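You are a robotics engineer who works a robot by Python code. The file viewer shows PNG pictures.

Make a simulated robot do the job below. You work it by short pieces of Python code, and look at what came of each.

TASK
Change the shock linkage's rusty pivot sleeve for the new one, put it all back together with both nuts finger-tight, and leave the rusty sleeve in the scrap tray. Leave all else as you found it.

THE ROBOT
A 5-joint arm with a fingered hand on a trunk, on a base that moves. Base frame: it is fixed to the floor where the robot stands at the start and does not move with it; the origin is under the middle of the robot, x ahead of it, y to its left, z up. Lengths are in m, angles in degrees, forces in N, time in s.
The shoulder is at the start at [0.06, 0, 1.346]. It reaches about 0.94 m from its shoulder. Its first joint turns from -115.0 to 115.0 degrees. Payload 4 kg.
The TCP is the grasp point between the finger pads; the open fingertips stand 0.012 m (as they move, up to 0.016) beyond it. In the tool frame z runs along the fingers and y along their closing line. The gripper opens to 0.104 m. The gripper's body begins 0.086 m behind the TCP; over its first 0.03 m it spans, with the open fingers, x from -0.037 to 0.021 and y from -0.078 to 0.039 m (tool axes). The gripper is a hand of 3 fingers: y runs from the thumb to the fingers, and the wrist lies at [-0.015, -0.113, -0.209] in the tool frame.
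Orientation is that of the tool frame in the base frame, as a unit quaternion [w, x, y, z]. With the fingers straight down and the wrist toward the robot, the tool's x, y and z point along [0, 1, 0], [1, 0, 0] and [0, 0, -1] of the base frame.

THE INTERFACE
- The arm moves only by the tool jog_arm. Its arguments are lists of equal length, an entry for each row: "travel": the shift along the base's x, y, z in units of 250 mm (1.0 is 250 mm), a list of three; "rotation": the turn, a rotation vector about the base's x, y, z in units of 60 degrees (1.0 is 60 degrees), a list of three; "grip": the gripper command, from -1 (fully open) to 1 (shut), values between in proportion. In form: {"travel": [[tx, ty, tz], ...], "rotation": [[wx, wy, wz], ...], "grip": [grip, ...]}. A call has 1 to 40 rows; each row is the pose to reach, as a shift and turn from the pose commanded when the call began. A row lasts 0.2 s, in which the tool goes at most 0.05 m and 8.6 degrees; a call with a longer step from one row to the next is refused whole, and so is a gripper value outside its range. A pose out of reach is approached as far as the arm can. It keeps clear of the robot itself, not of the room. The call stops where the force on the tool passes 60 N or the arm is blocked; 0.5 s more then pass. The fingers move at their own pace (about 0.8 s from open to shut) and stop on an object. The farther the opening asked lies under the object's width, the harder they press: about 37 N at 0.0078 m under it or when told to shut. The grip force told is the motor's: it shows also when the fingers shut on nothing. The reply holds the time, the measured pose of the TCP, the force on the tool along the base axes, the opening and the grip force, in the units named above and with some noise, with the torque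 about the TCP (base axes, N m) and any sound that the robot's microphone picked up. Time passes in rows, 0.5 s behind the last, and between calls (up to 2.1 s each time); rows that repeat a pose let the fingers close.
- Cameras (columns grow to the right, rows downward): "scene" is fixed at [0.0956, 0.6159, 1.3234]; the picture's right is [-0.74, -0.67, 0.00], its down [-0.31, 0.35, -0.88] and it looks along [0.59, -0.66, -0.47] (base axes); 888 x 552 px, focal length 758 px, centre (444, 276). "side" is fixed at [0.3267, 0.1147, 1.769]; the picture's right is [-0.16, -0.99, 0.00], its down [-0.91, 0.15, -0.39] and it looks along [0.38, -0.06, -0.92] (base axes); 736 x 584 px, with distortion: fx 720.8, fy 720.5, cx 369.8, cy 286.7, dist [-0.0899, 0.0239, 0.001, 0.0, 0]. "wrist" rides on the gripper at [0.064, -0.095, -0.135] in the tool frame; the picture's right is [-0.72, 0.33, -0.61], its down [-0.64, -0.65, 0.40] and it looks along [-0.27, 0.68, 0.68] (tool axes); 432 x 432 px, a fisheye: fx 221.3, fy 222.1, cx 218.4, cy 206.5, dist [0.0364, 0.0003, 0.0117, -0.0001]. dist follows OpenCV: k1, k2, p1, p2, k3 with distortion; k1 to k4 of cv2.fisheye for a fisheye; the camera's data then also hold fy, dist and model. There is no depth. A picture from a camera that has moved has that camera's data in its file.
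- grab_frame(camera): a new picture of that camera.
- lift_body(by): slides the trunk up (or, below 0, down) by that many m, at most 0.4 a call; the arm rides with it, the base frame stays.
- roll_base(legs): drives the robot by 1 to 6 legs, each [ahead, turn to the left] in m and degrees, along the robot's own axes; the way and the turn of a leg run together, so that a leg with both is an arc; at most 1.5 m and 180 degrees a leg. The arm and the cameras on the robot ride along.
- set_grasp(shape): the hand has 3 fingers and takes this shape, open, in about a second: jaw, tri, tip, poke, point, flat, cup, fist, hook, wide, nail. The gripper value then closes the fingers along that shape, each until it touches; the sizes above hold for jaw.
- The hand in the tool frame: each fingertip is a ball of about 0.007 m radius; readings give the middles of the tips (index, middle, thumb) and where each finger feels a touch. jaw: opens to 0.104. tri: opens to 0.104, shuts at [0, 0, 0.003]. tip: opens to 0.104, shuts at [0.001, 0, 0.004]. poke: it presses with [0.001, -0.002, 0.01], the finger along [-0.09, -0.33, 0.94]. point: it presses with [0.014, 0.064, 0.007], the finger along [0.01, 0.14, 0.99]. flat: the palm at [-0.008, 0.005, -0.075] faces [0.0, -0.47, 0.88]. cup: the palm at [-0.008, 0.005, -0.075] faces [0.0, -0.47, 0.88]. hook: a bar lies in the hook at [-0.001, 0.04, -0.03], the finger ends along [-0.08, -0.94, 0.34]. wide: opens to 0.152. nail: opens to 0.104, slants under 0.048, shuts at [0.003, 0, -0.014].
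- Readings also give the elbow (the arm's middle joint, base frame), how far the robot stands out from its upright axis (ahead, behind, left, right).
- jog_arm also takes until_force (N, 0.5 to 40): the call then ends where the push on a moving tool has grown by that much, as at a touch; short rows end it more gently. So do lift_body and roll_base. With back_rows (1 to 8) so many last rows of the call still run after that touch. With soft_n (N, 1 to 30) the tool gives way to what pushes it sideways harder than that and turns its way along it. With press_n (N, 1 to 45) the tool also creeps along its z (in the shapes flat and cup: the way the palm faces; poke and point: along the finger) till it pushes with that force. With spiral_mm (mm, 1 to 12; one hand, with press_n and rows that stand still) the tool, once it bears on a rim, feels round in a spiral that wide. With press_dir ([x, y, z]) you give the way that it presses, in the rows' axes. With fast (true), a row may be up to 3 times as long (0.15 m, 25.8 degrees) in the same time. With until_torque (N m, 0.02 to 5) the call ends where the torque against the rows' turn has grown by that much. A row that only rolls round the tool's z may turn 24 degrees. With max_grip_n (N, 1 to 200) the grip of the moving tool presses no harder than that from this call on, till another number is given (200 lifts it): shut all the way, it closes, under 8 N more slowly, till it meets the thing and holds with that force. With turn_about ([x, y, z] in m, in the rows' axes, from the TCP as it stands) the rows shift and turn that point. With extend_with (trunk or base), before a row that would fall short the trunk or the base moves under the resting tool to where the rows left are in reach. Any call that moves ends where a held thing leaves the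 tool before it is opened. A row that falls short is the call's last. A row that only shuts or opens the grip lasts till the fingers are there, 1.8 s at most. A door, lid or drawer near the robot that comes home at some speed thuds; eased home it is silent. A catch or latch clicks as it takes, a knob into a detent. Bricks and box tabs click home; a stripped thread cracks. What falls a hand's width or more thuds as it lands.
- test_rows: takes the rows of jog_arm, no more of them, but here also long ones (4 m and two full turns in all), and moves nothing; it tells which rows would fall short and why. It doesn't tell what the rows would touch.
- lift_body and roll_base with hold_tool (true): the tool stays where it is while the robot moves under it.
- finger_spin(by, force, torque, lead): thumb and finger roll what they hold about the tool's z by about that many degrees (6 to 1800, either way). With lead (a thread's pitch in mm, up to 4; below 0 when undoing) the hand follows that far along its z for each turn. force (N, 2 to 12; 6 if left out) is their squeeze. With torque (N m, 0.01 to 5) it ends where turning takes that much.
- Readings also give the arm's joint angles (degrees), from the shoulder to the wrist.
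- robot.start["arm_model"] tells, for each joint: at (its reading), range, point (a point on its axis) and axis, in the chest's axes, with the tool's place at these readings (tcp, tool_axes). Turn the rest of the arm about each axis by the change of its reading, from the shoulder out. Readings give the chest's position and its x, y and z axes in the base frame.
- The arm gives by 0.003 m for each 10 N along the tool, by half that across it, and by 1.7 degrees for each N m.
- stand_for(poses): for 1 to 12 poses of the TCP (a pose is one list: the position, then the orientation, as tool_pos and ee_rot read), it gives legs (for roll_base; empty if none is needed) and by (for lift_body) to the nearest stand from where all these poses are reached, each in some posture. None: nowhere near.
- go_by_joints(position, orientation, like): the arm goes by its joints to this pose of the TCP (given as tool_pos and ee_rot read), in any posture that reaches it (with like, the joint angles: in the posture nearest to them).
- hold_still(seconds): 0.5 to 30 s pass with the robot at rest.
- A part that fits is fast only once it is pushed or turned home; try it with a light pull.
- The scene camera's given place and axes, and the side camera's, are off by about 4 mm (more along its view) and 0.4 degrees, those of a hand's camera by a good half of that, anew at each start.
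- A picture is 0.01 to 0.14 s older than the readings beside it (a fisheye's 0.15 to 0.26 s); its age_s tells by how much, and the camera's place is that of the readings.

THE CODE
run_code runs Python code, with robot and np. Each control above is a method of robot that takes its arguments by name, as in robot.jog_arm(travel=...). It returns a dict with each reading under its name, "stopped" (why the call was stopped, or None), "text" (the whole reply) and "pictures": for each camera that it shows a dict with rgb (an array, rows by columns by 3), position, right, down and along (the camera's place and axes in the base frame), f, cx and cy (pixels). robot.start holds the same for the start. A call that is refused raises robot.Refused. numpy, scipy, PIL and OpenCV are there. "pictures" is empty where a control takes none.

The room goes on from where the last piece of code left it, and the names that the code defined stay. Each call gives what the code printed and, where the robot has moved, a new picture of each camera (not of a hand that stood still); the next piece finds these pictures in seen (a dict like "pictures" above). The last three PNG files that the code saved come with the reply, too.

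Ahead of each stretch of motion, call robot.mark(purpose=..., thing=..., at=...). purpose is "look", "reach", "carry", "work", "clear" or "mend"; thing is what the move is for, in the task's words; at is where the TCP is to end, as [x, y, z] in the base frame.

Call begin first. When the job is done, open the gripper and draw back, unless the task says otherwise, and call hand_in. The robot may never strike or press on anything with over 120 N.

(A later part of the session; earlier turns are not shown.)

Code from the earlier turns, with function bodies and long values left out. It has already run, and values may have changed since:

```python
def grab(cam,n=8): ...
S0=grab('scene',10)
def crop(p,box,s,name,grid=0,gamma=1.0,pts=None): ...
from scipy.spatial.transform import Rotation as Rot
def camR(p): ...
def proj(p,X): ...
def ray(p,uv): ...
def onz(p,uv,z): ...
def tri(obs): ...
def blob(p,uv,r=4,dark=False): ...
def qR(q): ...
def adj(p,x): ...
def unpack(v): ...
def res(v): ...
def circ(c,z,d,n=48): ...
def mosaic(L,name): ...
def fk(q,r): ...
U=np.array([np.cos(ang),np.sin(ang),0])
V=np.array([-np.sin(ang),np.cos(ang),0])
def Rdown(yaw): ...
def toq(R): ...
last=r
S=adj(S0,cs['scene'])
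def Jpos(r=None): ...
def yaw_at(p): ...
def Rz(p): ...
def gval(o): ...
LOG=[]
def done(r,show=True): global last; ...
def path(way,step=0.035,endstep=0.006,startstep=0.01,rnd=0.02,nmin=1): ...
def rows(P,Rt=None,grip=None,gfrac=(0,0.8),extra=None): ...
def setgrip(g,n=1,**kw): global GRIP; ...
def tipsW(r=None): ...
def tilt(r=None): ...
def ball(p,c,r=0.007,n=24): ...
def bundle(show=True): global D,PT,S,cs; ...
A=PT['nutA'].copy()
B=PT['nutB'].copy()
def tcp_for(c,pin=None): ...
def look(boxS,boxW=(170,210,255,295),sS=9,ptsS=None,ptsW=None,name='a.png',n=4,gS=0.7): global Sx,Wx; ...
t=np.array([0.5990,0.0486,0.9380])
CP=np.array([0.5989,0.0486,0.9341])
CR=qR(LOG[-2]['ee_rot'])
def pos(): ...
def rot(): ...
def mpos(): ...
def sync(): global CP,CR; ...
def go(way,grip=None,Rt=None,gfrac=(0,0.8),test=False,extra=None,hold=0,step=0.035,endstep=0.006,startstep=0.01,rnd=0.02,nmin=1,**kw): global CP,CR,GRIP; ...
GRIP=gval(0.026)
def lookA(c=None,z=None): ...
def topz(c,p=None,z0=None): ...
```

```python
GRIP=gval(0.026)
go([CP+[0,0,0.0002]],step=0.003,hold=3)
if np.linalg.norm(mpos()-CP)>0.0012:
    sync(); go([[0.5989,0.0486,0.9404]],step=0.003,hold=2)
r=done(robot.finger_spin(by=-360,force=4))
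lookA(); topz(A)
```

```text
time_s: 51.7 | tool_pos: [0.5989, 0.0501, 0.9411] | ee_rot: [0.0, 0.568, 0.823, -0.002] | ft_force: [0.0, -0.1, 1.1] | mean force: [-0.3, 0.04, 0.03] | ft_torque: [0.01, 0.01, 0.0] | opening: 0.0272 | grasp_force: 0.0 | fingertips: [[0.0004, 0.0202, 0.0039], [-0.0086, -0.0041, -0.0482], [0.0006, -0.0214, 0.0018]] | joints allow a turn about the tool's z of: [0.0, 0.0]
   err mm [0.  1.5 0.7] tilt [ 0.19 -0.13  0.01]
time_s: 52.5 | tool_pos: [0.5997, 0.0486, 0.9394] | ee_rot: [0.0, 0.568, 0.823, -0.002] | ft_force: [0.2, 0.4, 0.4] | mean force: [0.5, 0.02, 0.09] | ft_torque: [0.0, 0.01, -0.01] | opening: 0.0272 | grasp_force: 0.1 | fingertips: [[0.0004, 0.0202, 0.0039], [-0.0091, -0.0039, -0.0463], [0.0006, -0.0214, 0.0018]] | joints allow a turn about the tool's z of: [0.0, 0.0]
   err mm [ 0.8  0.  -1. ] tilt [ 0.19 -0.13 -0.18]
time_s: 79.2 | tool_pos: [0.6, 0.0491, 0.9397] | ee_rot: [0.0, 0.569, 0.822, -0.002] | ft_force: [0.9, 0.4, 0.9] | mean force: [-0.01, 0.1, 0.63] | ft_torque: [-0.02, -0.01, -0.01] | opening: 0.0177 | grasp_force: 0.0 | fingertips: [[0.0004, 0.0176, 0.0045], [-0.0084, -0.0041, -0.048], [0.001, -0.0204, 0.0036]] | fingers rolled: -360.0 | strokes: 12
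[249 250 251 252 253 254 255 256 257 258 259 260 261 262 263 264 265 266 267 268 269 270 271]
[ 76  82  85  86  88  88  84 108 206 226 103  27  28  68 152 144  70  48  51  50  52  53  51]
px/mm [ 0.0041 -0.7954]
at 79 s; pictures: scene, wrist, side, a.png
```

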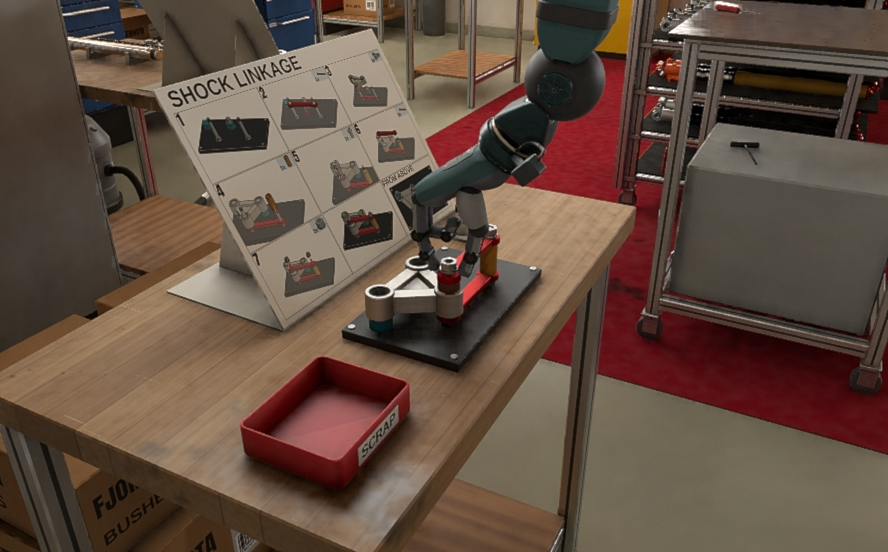

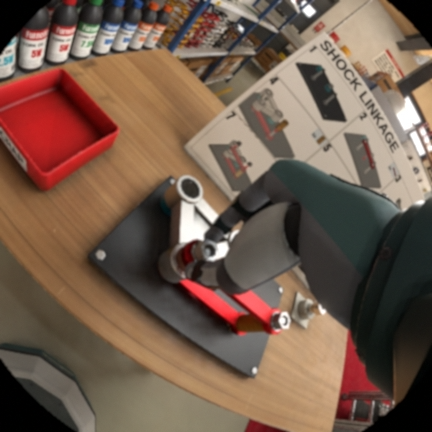

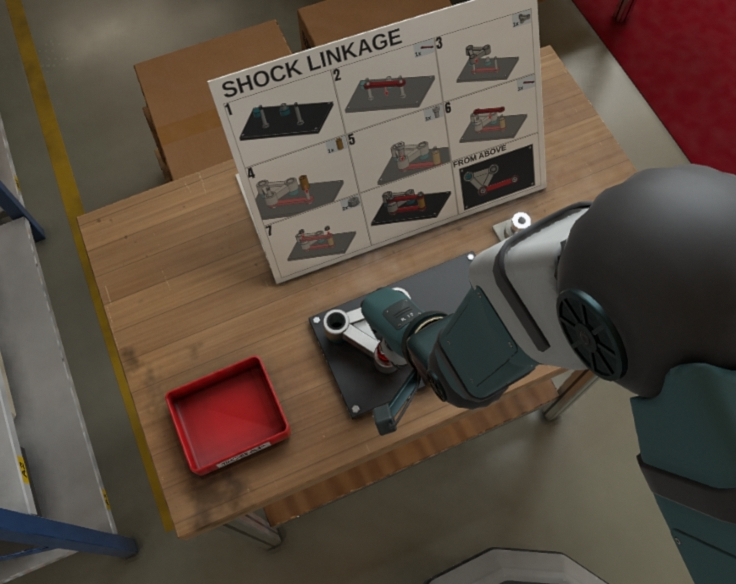

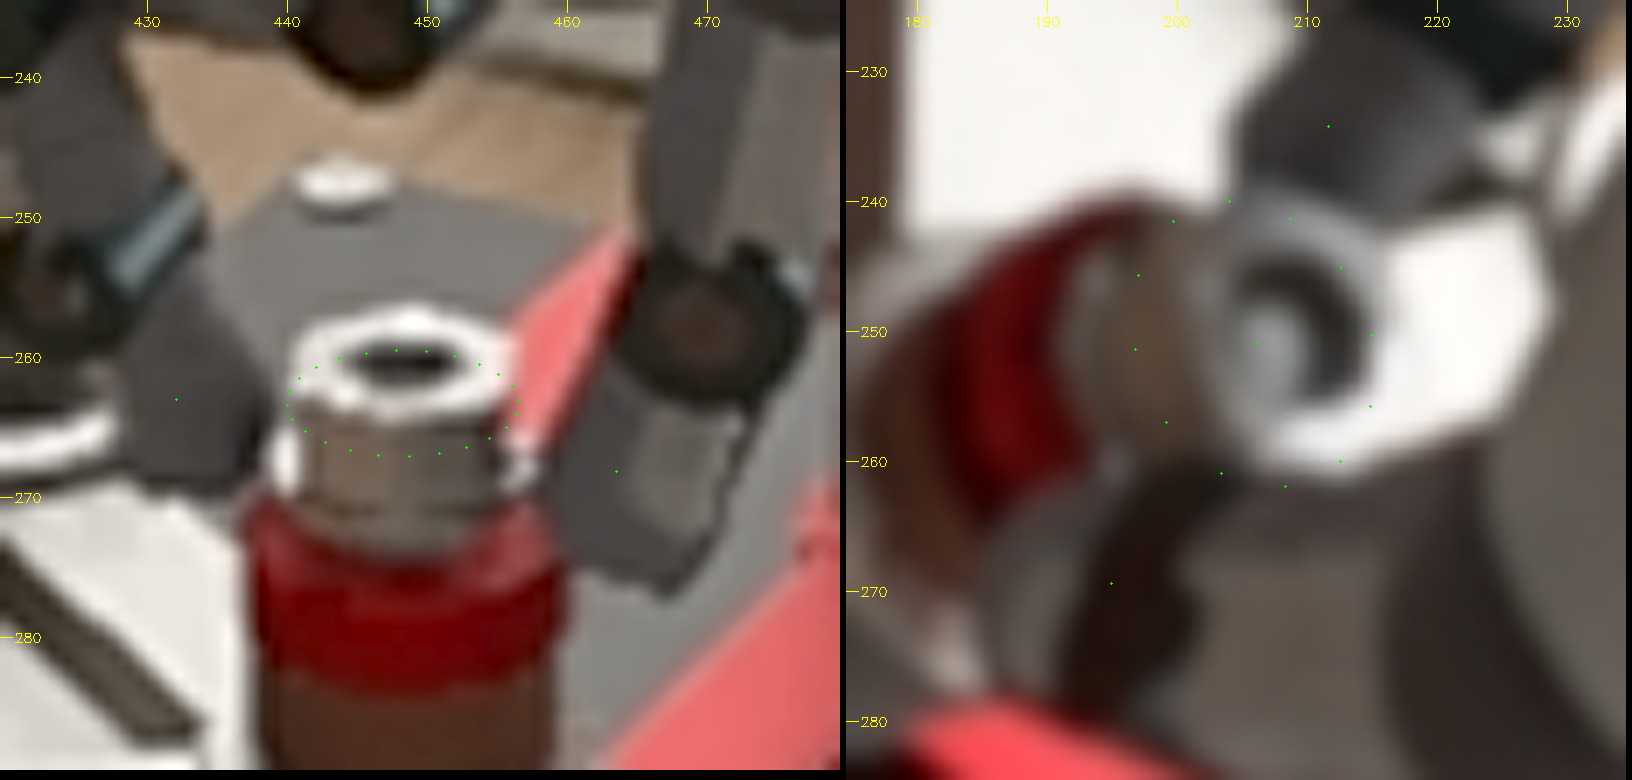

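```python
GRIP=gval(0.022)
go([[0.5984,0.0484,0.9432]],step=0.003,hold=1)
r=done(robot.finger_spin(by=-360,force=4))
lookA(); topz(A)
```

```text
time_s: 79.7 | tool_pos: [0.5991, 0.0478, 0.9421] | ee_rot: [0.0, 0.569, 0.822, -0.002] | ft_force: [0.2, 0.2, -0.7] | ft_torque: [-0.01, 0.04, 0.03] | opening: 0.023 | grasp_force: 0.0 | fingertips: [[-0.0006, 0.0172, 0.0039], [-0.0084, -0.0041, -0.048], [0.0005, -0.0196, 0.0031]] | joints allow a turn about the tool's z of: [0.0, 0.0]
   err mm [ 0.7 -0.6 -1.1] tilt [ 0.19 -0.13 -0.08]
time_s: 87.3 | tool_pos: [0.6001, 0.0463, 0.9424] | ee_rot: [0.0, 0.569, 0.822, -0.002] | ft_force: [0.3, -0.9, 0.4] | mean force: [0.99, 0.25, 0.06] | ft_torque: [0.02, -0.04, 0.01] | opening: 0.0185 | grasp_force: 0.1 | fingertips: [[0.0056, 0.0183, 0.0051], [-0.0082, -0.0026, -0.0459], [-0.0057, -0.019, 0.003]] | fingers rolled: -80.0 | strokes: 2 | stopped: it turns too hard, or the strokes slip, at about 0.04 N m
[249 250 251 252 253 254 255 256 257 258 259 260 261 262 263 264 265 266 267 268 269 270 271]
[ 76  82  84  86  87  86  83 116 216 180  72  17  23  89 168  97  72  74  70  68  72  71  48]
px/mm [ 0.0041 -0.7954]
at 87 s; pictures: scene, wrist, side, a.png
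```

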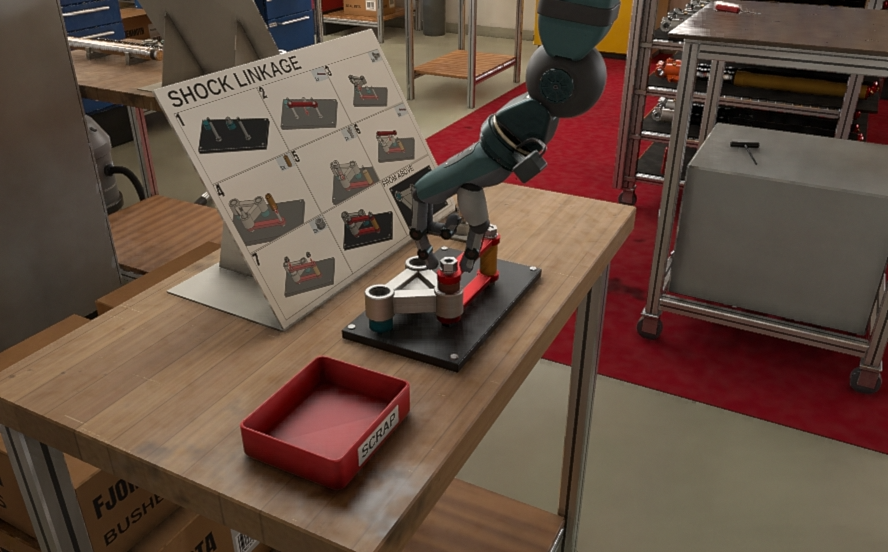

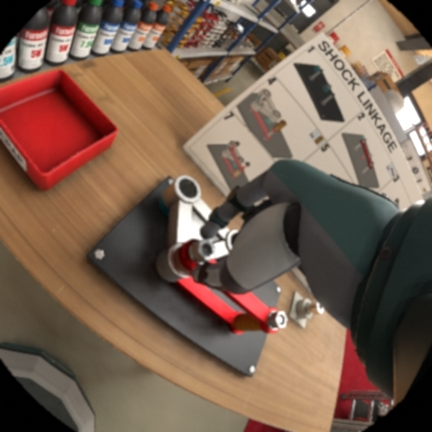

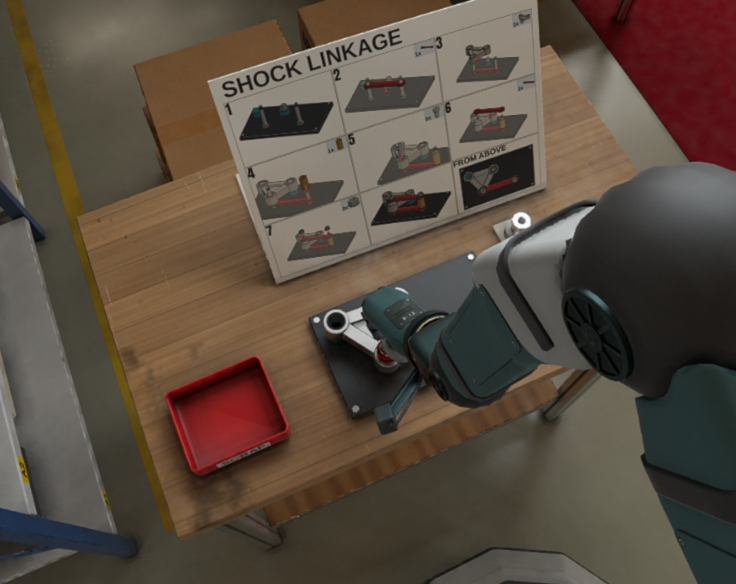

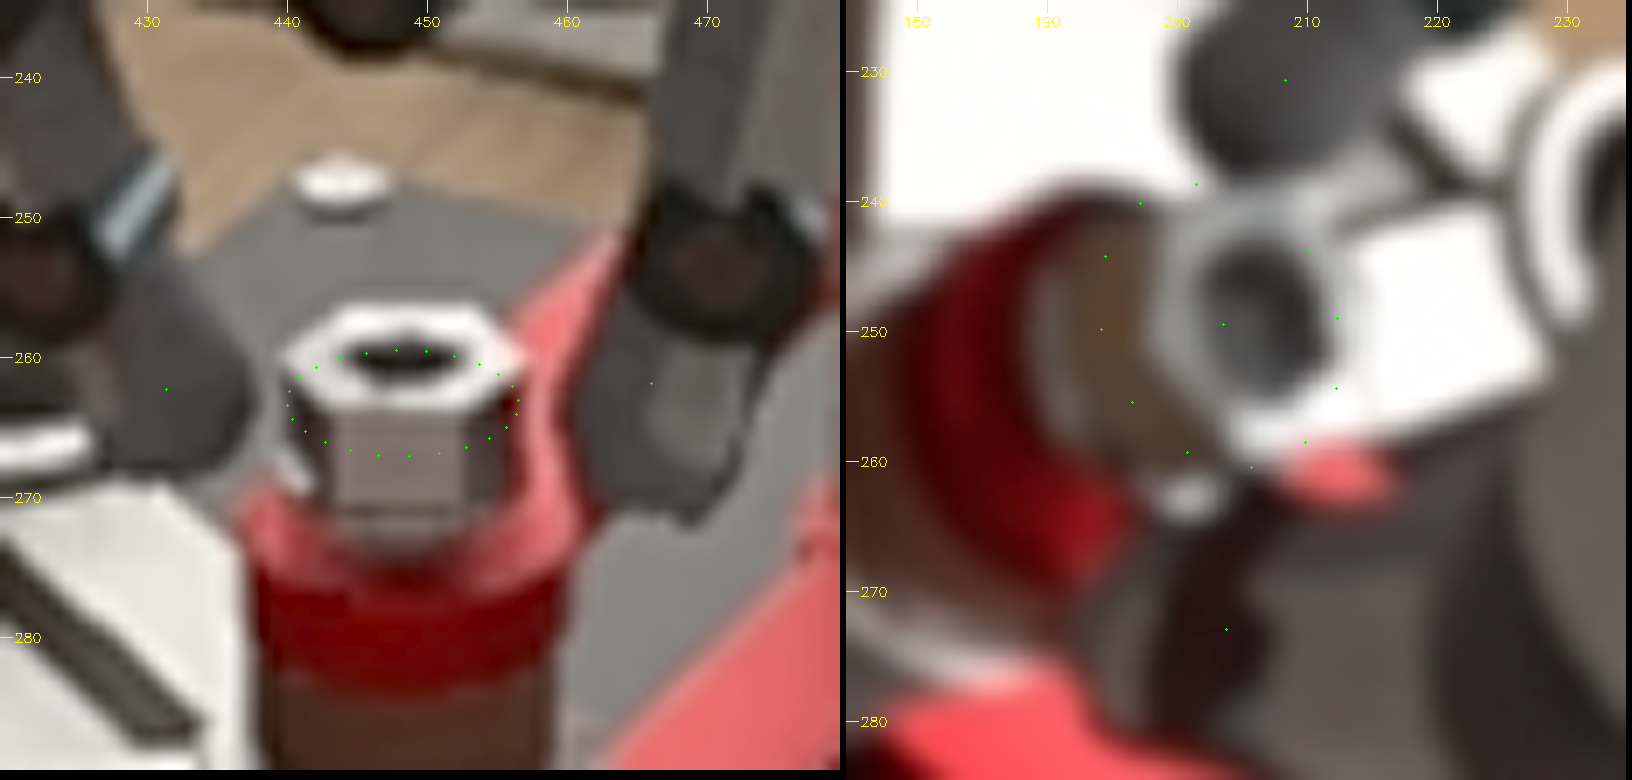

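```python
sync(); GRIP=gval(0.022)
go([[0.5989,0.0486,0.9428]],step=0.003,hold=2)
r=done(robot.finger_spin(by=-360,force=6))
lookA(); topz(A)
```

```text
time_s: 88.0 | tool_pos: [0.5988, 0.0503, 0.944] | ee_rot: [0.001, 0.569, 0.822, 0.002] | ft_force: [0.6, -0.2, 0.6] | mean force: [0.0, 0.3, 0.12] | ft_torque: [0.0, -0.01, 0.0] | opening: 0.02 | grasp_force: 0.0 | fingertips: [[0.0004, 0.0178, 0.0037], [-0.0091, -0.0046, -0.047], [-0.0004, -0.0202, 0.0032]] | joints allow a turn about the tool's z of: [0.0, 0.0]
   err mm [-0.1  1.7  1.2] tilt [-0.25  0.04  0.2 ]
time_s: 114.4 | tool_pos: [0.5987, 0.0502, 0.9439] | ee_rot: [0.001, 0.569, 0.822, 0.001] | ft_force: [-0.4, -0.7, 0.7] | mean force: [0.62, 0.15, 0.2] | ft_torque: [-0.02, 0.04, 0.02] | opening: 0.0185 | grasp_force: 0.0 | fingertips: [[0.0016, 0.0175, 0.0048], [-0.0084, -0.0031, -0.0481], [-0.0004, -0.0202, 0.0032]] | fingers rolled: -356.0 | strokes: 12 | stopped: it turns too hard, or the strokes slip, at about 0.02 N m
[249 250 251 252 253 254 255 256 257 258 259 260 261 262 263 264 265 266 267 268 269 270 271]
[ 75  81  84  84  76 106 210 228 103  12  12  89 196 165  72  42  46  46  49  49  51  69  57]
px/mm [ 0.0041 -0.7954]
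at 114 s; pictures: scene, wrist, side, a.png
```

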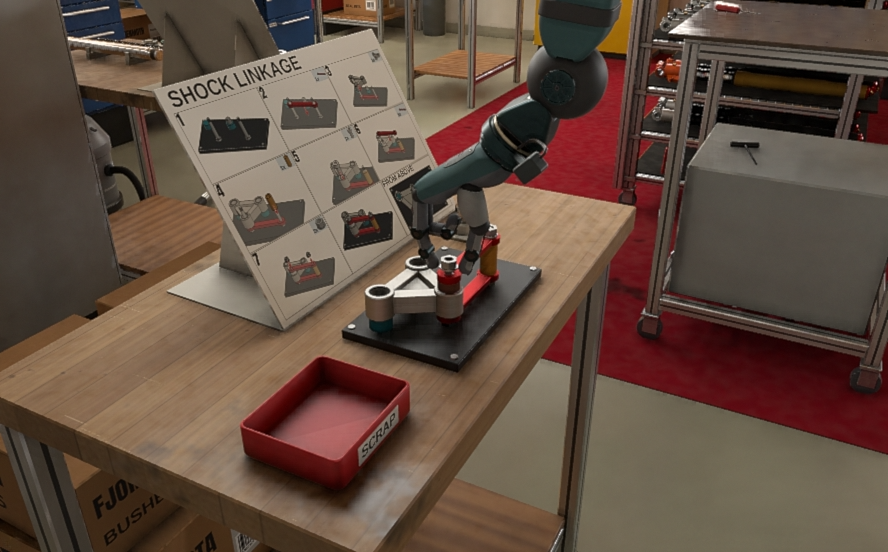

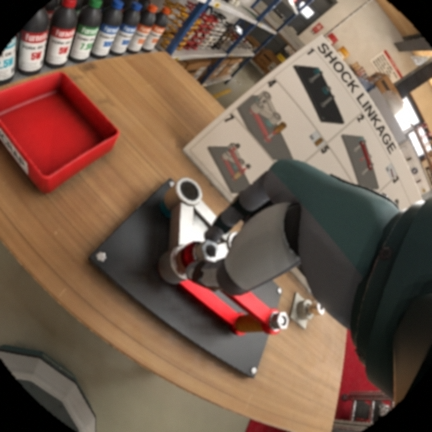

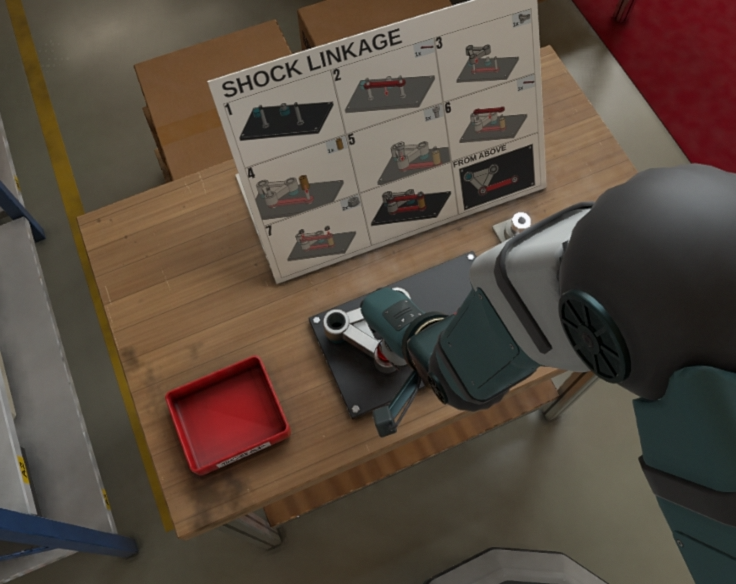

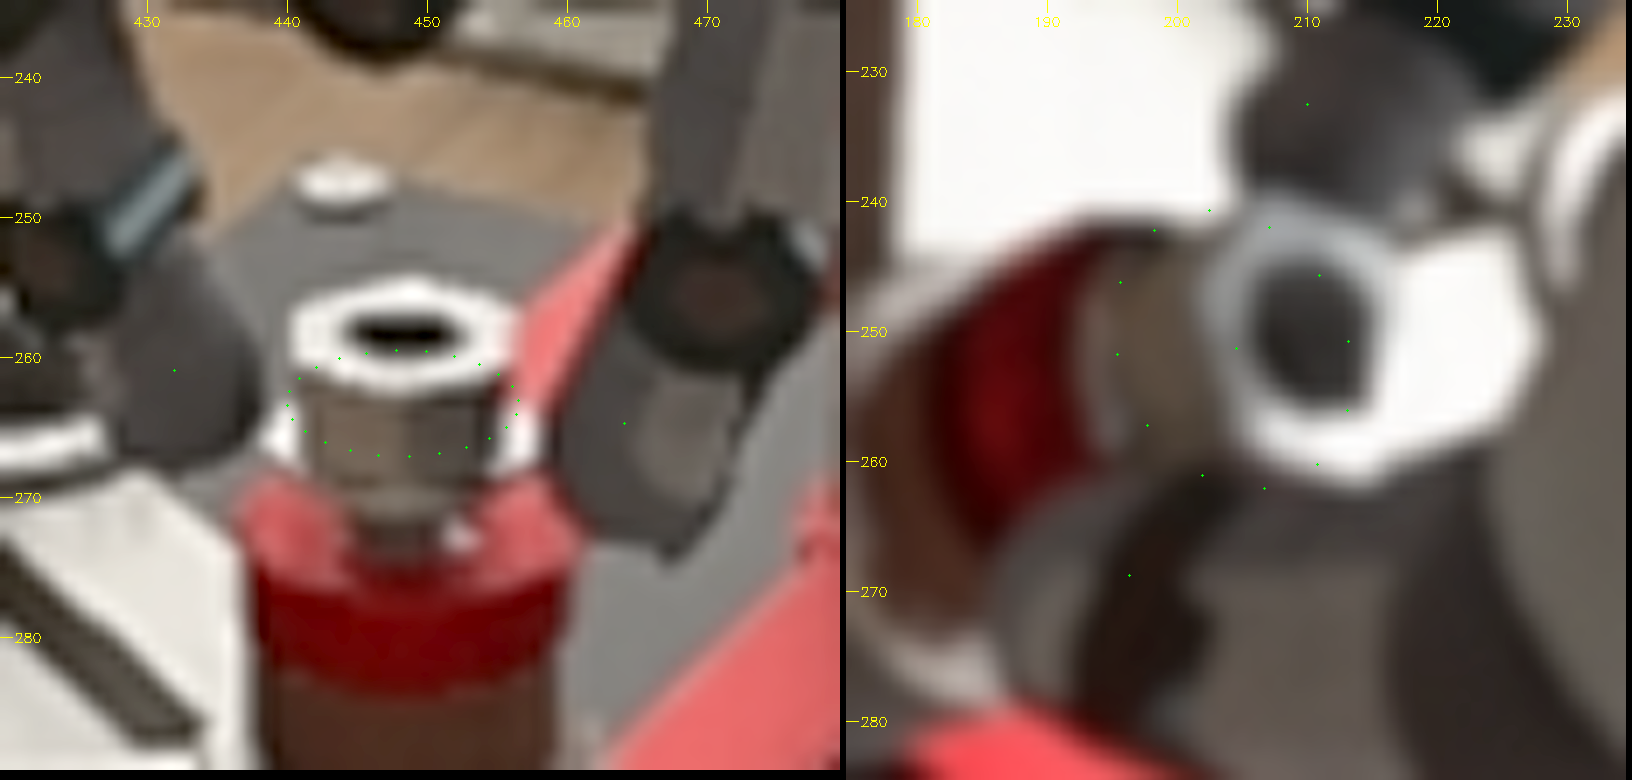

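```python
def nudge(t,gain=0.7,hold=1,**kw):
    d=(np.array(t)-mpos()); d[:2]*=gain
    return go([CP+d],step=0.003,hold=hold,**kw)
CP=np.array([0.5985,0.0497,0.9435]); GRIP=gval(0.022)
nudge([0.5989,0.0486,0.9455])
r=done(robot.finger_spin(by=-270,force=5))
lookA(); topz(A)
```

```text
time_s: 115.0 | tool_pos: [0.5984, 0.0497, 0.9452] | ee_rot: [0.001, 0.569, 0.822, 0.002] | ft_force: [0.4, 0.0, 0.1] | ft_torque: [0.02, 0.01, -0.03] | opening: 0.022 | grasp_force: 0.1 | fingertips: [[-0.0001, 0.0186, 0.0045], [-0.0084, -0.0031, -0.0481], [-0.0002, -0.019, 0.0026]] | joints allow a turn about the tool's z of: [0.0, 0.0]
   err mm [-0.2  1.1  0.1] tilt [-0.25  0.04  0.15]
time_s: 121.9 | tool_pos: [0.5984, 0.0497, 0.9449] | ee_rot: [0.001, 0.569, 0.822, 0.001] | ft_force: [-0.1, -0.8, -0.2] | mean force: [-0.02, -0.32, -0.02] | ft_torque: [0.01, 0.02, 0.01] | opening: 0.017 | grasp_force: 0.1 | fingertips: [[0.0076, 0.0169, 0.0037], [-0.0084, -0.0026, -0.0486], [-0.0077, -0.017, 0.0043]] | fingers rolled: -83.0 | strokes: 2 | stopped: it turns too hard, or the strokes slip, at about 0.04 N m
[249 250 251 252 253 254 255 256 257 258 259 260 261 262 263 264 265 266 267 268 269 270 271]
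[ 76  81  84  83  76 111 207 147  50  10  25 124 226 122  78  82  78  76  80  78  54  76  56]
px/mm [ 0.0041 -0.7954]
at 122 s; pictures: scene, wrist, side, a.png
```

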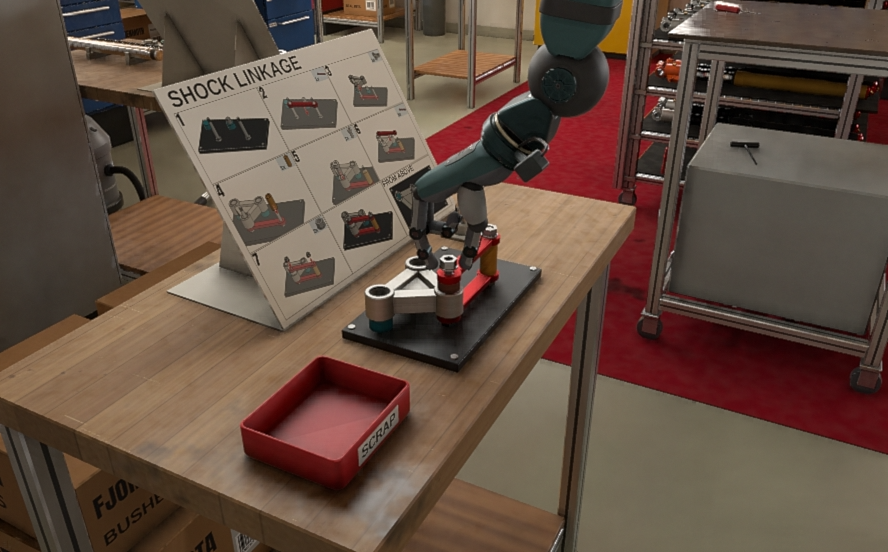

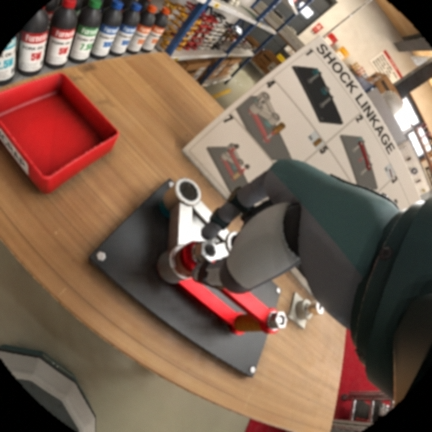

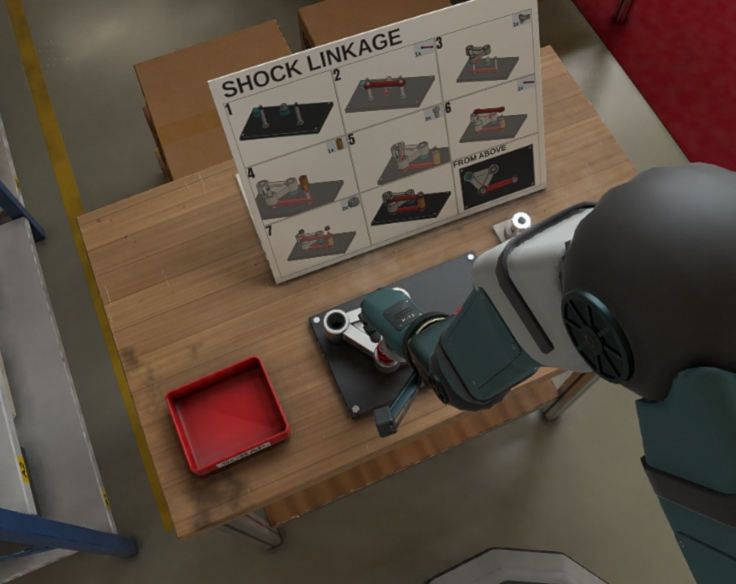

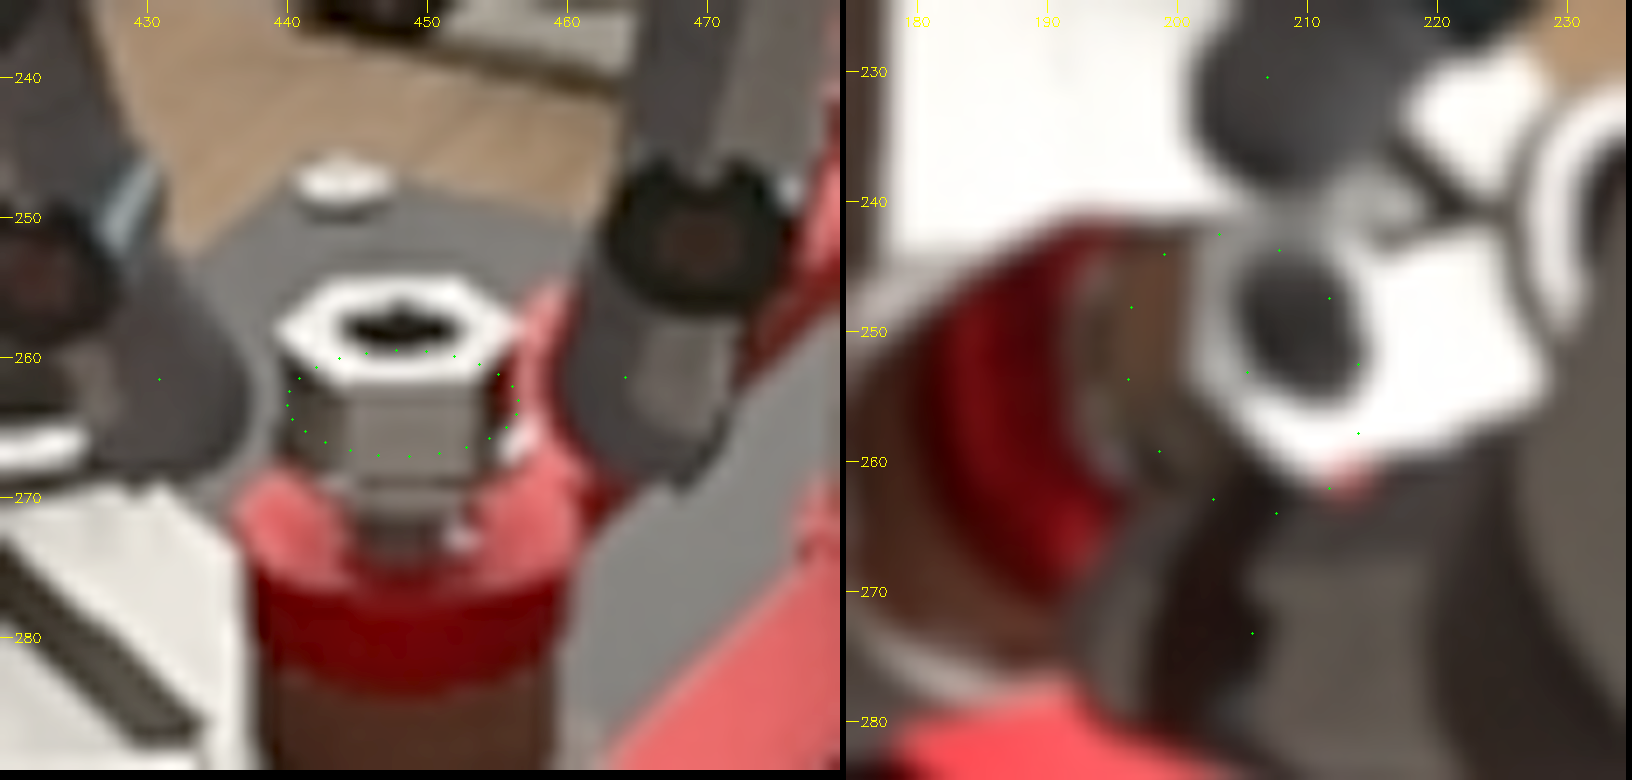

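```python
setgrip(1.0,max_grip_n=4)
robot.mark(purpose='carry',thing='left nut (lift it off its stud)',at=[0.5986,0.0486,0.957])
go([CP+[0,0,0.011]],step=0.003,endstep=0.003,startstep=0.002,until_force=3,hold=1)
lookA(z=0.955)
```

```text
time_s: 123.1 | tool_pos: [0.5981, 0.0495, 0.9451] | ee_rot: [0.001, 0.569, 0.822, 0.001] | ft_force: [-0.6, -0.3, 0.1] | mean force: [-0.69, 0.1, 0.68] | ft_torque: [0.01, 0.02, 0.01] | opening: 0.01 | grasp_force: 3.7 | fingertips: [[0.0005, 0.0154, 0.0039], [-0.0089, -0.0042, -0.0507], [0.0004, -0.0125, 0.0042]] | touch: [[-0.0001, 0.0093, 0.0063], -, [-0.001, -0.008, 0.0054]] | joints allow a turn about the tool's z of: [0.0, 0.0]
time_s: 124.2 | tool_pos: [0.5967, 0.0493, 0.9552] | ee_rot: [0.001, 0.569, 0.822, 0.001] | ft_force: [0.2, 1.0, 0.0] | ft_torque: [-0.03, -0.01, 0.01] | opening: 0.0101 | grasp_force: 3.7 | fingertips: [[0.0005, 0.0154, 0.0039], [-0.0079, -0.0027, -0.0546], [0.0004, -0.0125, 0.0042]] | touch: [[0.0006, 0.0099, 0.0057], -, [0.0007, -0.008, 0.005]] | joints allow a turn about the tool's z of: [0.0, 0.0]
   err mm [-1.9  0.7 -0.9] tilt [-0.16 -0.03  0.18]
at 124 s; pictures: scene, wrist, side, a.png
```

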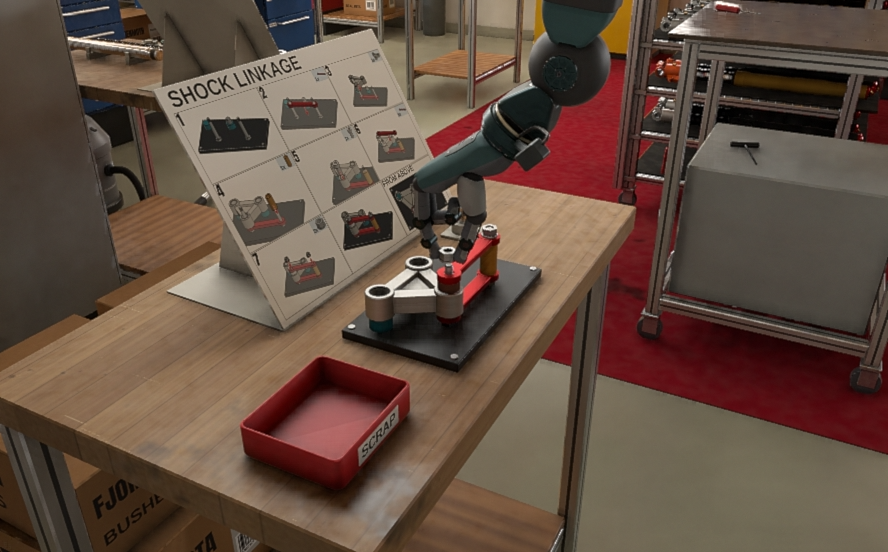

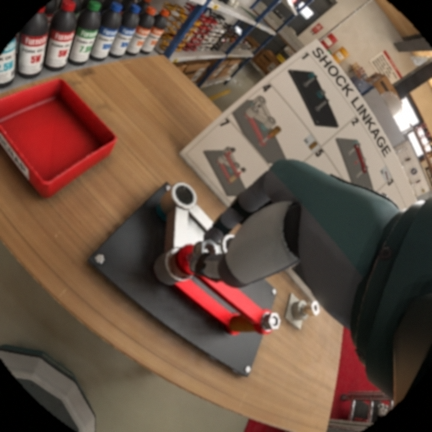

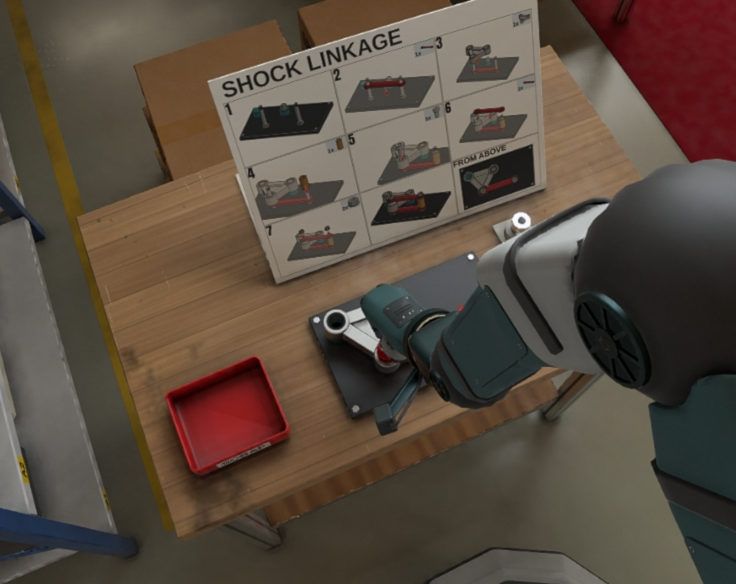

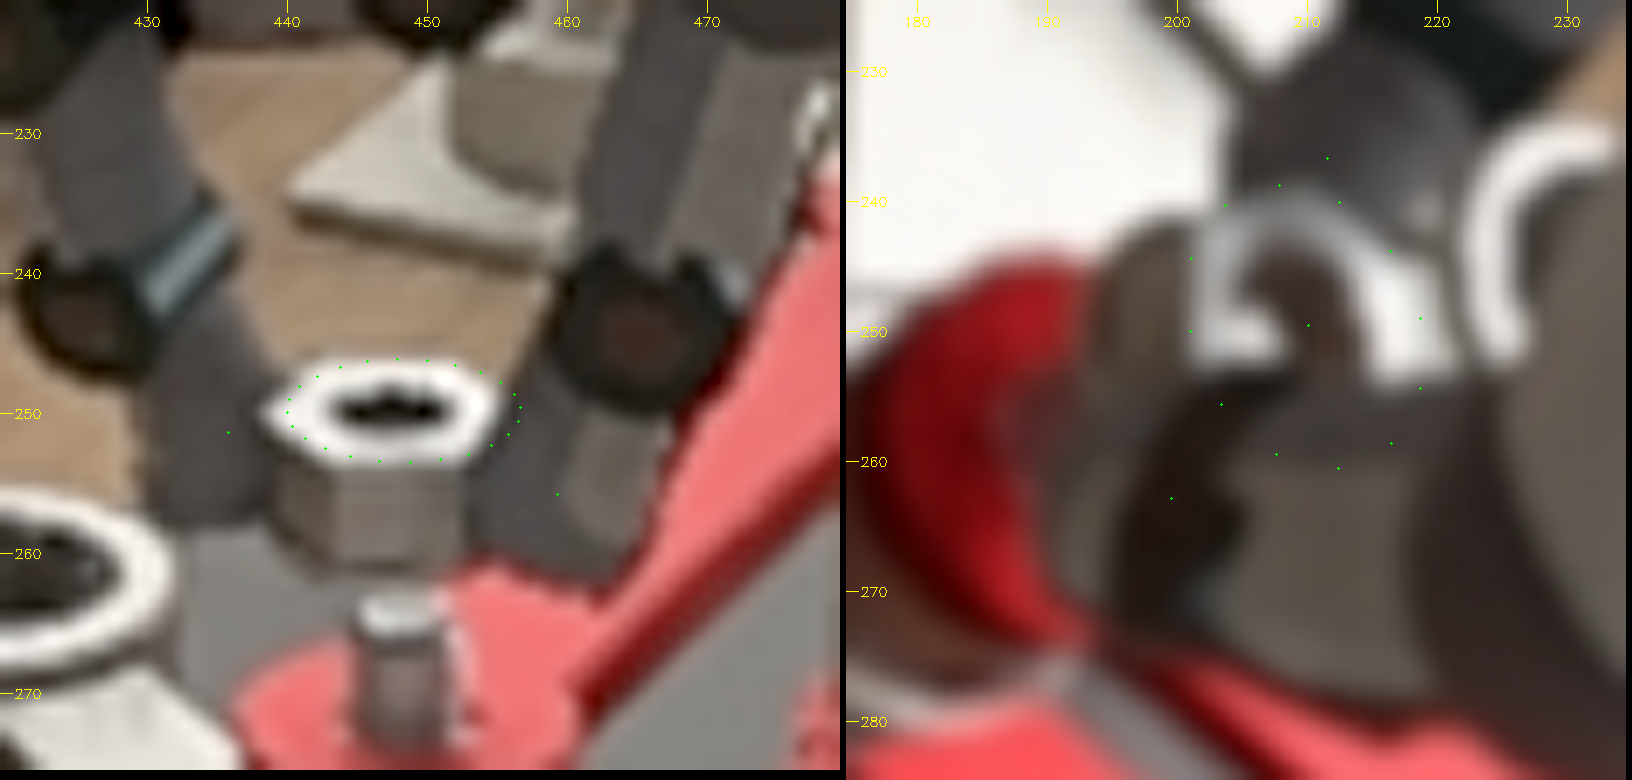

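```python
def uv(u,v,z): 
    p=U*u+V*v; p[2]=z; return p
PA=uv(0.580,0.0,0.861); print(PA)
CP=CP+np.array([-0.0010,0.0005,-0.0002])
robot.mark(purpose='carry',thing='left nut (set it on the bench)',at=PA.tolist())
go([uv(0.588,-0.075,0.963),uv(0.580,0.0,0.94),uv(0.580,0.0,0.868)],rnd=0.03,endstep=0.004)
go([CP-[0,0,0.012]],step=0.002,endstep=0.002,startstep=0.002,until_force=2)
def lookAt(c,pts=None,half=30,name='a.png',n=4,gS=0.7,ptsW=None):
    u,v=proj(S,c)[0]
    look((int(u)-half,int(v)-half,int(u)+half,int(v)+half-4),sS=int(840/(2*half)),boxW=(175,220,240,285),ptsS=pts,ptsW=pts if ptsW is None else ptsW,name=name,n=n,gS=gS)
lookAt(mpos(),np.vstack([tipsW(),circ(mpos(),mpos()[2],0.0185,12)]))
```

```text
[0.5613 0.1462 0.861 ]
time_s: 126.4 | tool_pos: [0.5616, 0.1459, 0.8676] | ee_rot: [-0.001, 0.482, 0.876, 0.001] | ft_force: [0.1, 0.6, -0.6] | ft_torque: [0.01, 0.04, 0.0] | opening: 0.0101 | grasp_force: 4.5 | fingertips: [[0.0005, 0.0154, 0.0039], [-0.0079, -0.0027, -0.0546], [0.0004, -0.0125, 0.0042]] | touch: [[0.0002, 0.0105, 0.0065], -, [0.0003, -0.0078, 0.0039]] | joints allow a turn about the tool's z of: [0.0, 0.0]
   err mm [ 0.3 -0.3 -0.4] tilt [-0.05  0.16  0.09]
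time_s: 127.8 | tool_pos: [0.5621, 0.1457, 0.8632] | ee_rot: [0.0, 0.482, 0.876, 0.001] | ft_force: [-0.1, 0.2, 1.3] | ft_torque: [0.02, -0.01, 0.06] | opening: 0.0103 | grasp_force: 3.9 | fingertips: [[0.0005, 0.0154, 0.0039], [-0.0079, -0.0027, -0.0546], [0.0, -0.0135, 0.0028]] | touch: [[0.0017, 0.0117, 0.0057], -, [0.0, -0.0064, 0.0051]] | joints allow a turn about the tool's z of: [0.0, 0.0] | stopped in row 5: the force on the tool changed by as much as was asked; the commanded pose now lies on the row's line, as far along as the tool got
at 128 s; pictures: scene, wrist, side, a.png
```

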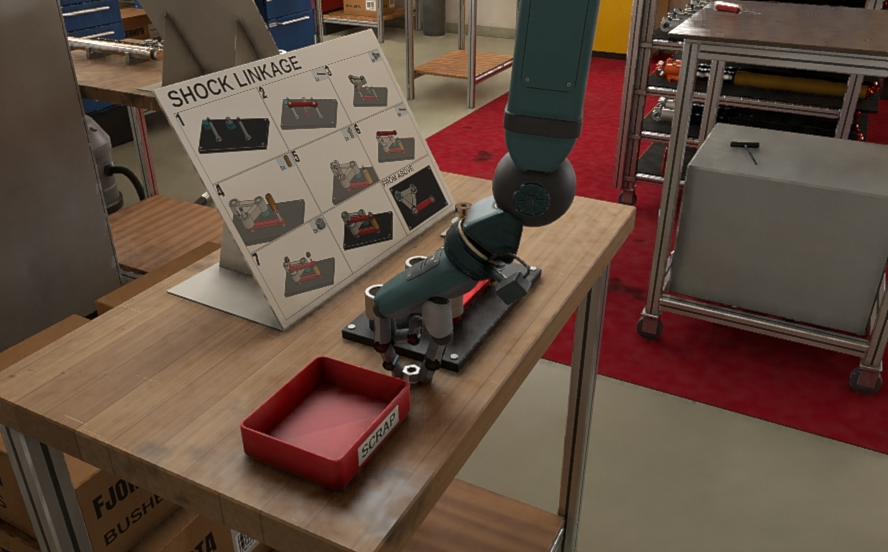

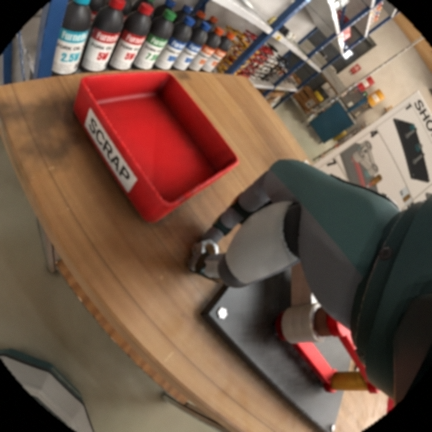

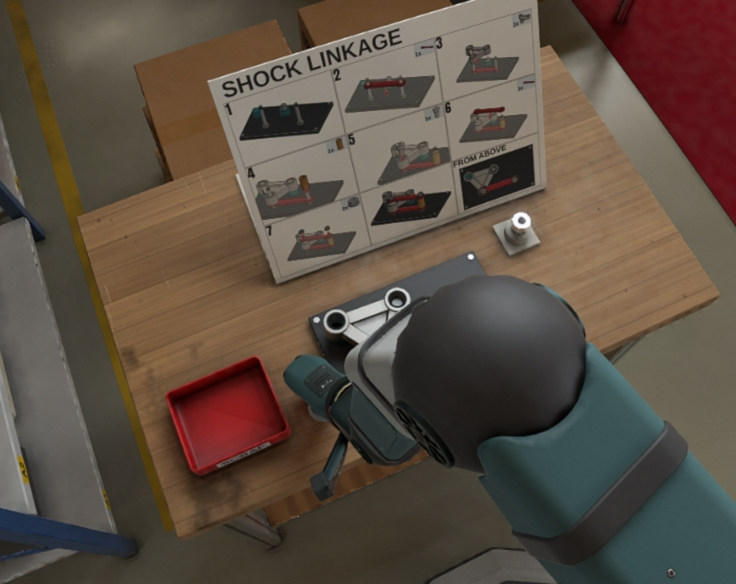

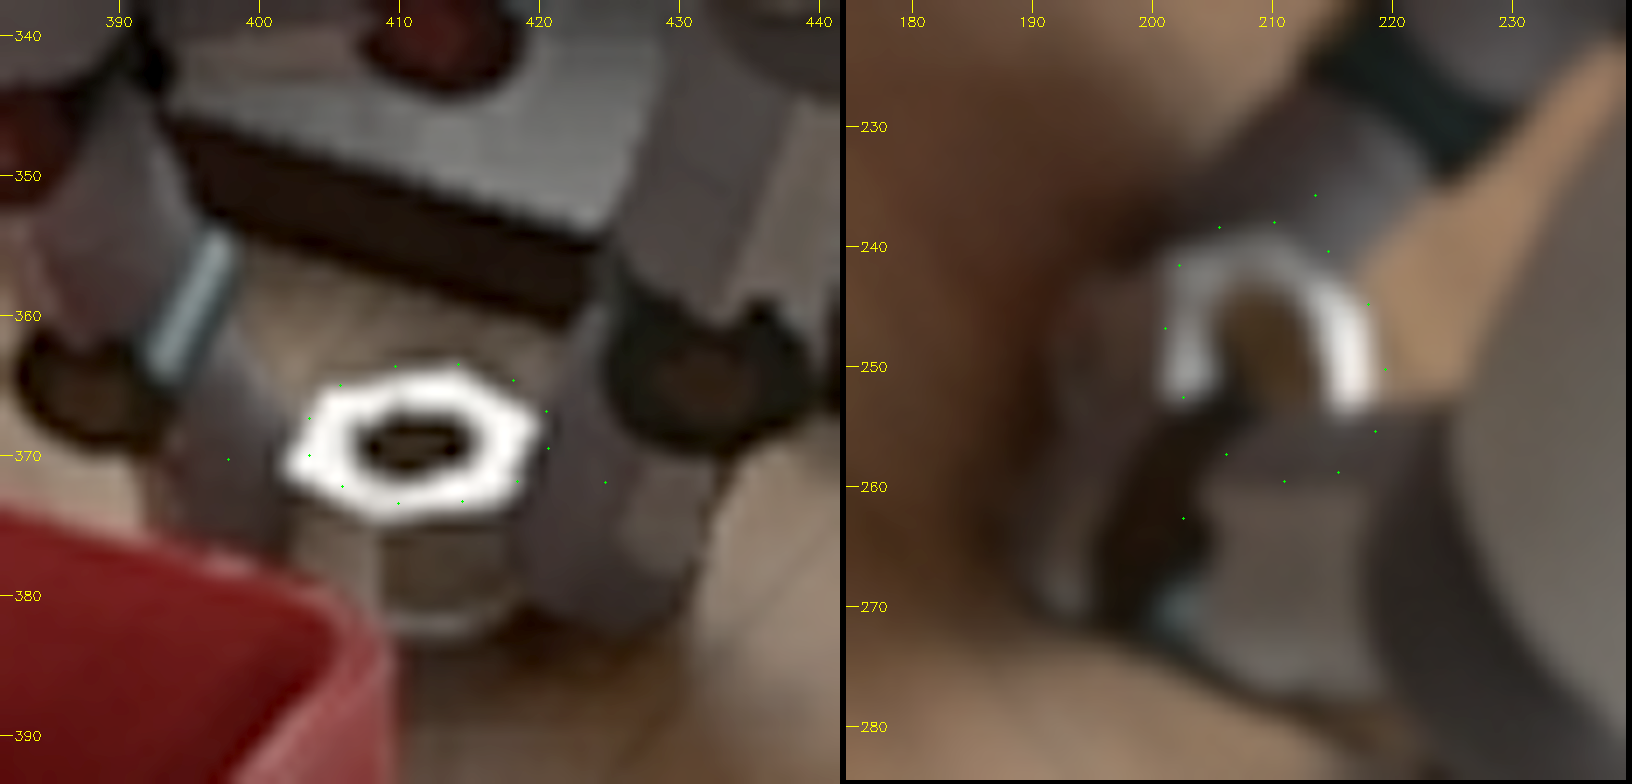

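```python
def go(way,grip=None,Rt=None,gfrac=(0,0.8),test=False,extra=None,hold=0,step=0.035,endstep=0.006,startstep=0.01,rnd=0.02,nmin=1,**kw):
    global GRIP,CP,CR
    P=path(way,step,endstep,startstep,rnd,nmin); a=rows(P,Rt,grip,gfrac,extra)
    for k in a: a[k]=a[k]+[a[k][-1]]*hold
    if test: print(len(P),robot.test_rows(**a)['text']); return
    r=robot.jog_arm(**a,**kw); GRIP=a['grip'][-1]
    done(r)
    if 'press_n' in kw or 'soft_n' in kw: sync()
    elif r['stopped']:
        Q=np.vstack([CP,P]); Wq=np.vstack([[0,0,0],a['rotation'][:len(P)]]); s=np.linspace(0,len(P),100*len(P)+1)
        Qs=np.stack([np.interp(s,np.arange(len(Q)),Q[:,i]) for i in range(3)],1); i=np.argmin(np.linalg.norm(Qs-mpos(),axis=1))
        w=np.array([np.interp(s[i],np.arange(len(Q)),Wq[:,j]) for j in range(3)])
        CP=Qs[i].copy(); CR=Rot.from_rotvec(np.radians(w*60))*CR
    else:
        CP=P[-1].copy(); CR=Rot.from_rotvec(np.radians(np.array(a['rotation'][-1])*60))*CR
    print('   cmd',CP,'err mm',np.round((mpos()-CP)*1000,1),'tilt',np.round(tilt(),2))
    return r
CP=np.array([0.5613,0.1462,0.8632]); CR=Rz(CP)
robot.mark(purpose='clear',thing='left nut (let go)',at=[0.561,0.146,0.90])
setgrip(gval(0.028))
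tB=tcp_for([B[0],B[1],0.937],np.array([0.0003,-0.0005,0.0032])); print(tB)
robot.mark(purpose='reach',thing='right nut',at=tB.tolist())
go([uv(0.580,0.0,0.968),[tB[0],tB[1],0.972],tB],rnd=0.03,endstep=0.003,hold=2)
lookA(B)
```

```text
time_s: 129.2 | tool_pos: [0.5601, 0.1454, 0.864] | ee_rot: [0.0, 0.482, 0.876, 0.001] | ft_force: [0.9, 0.3, -0.9] | mean force: [-0.2, 0.0, 0.56] | ft_torque: [-0.01, 0.02, -0.01] | opening: 0.032 | grasp_force: 0.0 | fingertips: [[-0.0011, 0.0225, 0.0043], [-0.0078, -0.0043, -0.0479], [0.0006, -0.0219, 0.0026]] | joints allow a turn about the tool's z of: [0.0, 0.0]
[ 0.6265 -0.0584  0.9402]
time_s: 132.6 | tool_pos: [0.628, -0.0594, 0.9389] | ee_rot: [0.0, 0.66, 0.751, 0.002] | ft_force: [0.7, -0.6, -0.1] | mean force: [0.24, 0.0, 0.02] | ft_torque: [-0.01, 0.01, 0.02] | opening: 0.0311 | grasp_force: 0.0 | fingertips: [[0.0004, 0.0211, 0.0043], [-0.0087, -0.0046, -0.047], [0.0006, -0.0219, 0.0026]] | joints allow a turn about the tool's z of: [0.0, 0.0]
   cmd [ 0.6265 -0.0584  0.9402] err mm [ 1.5 -1.  -1.3] tilt [-0.17  0.15  0.3 ]
at 133 s; pictures: scene, wrist, side, a.png
```

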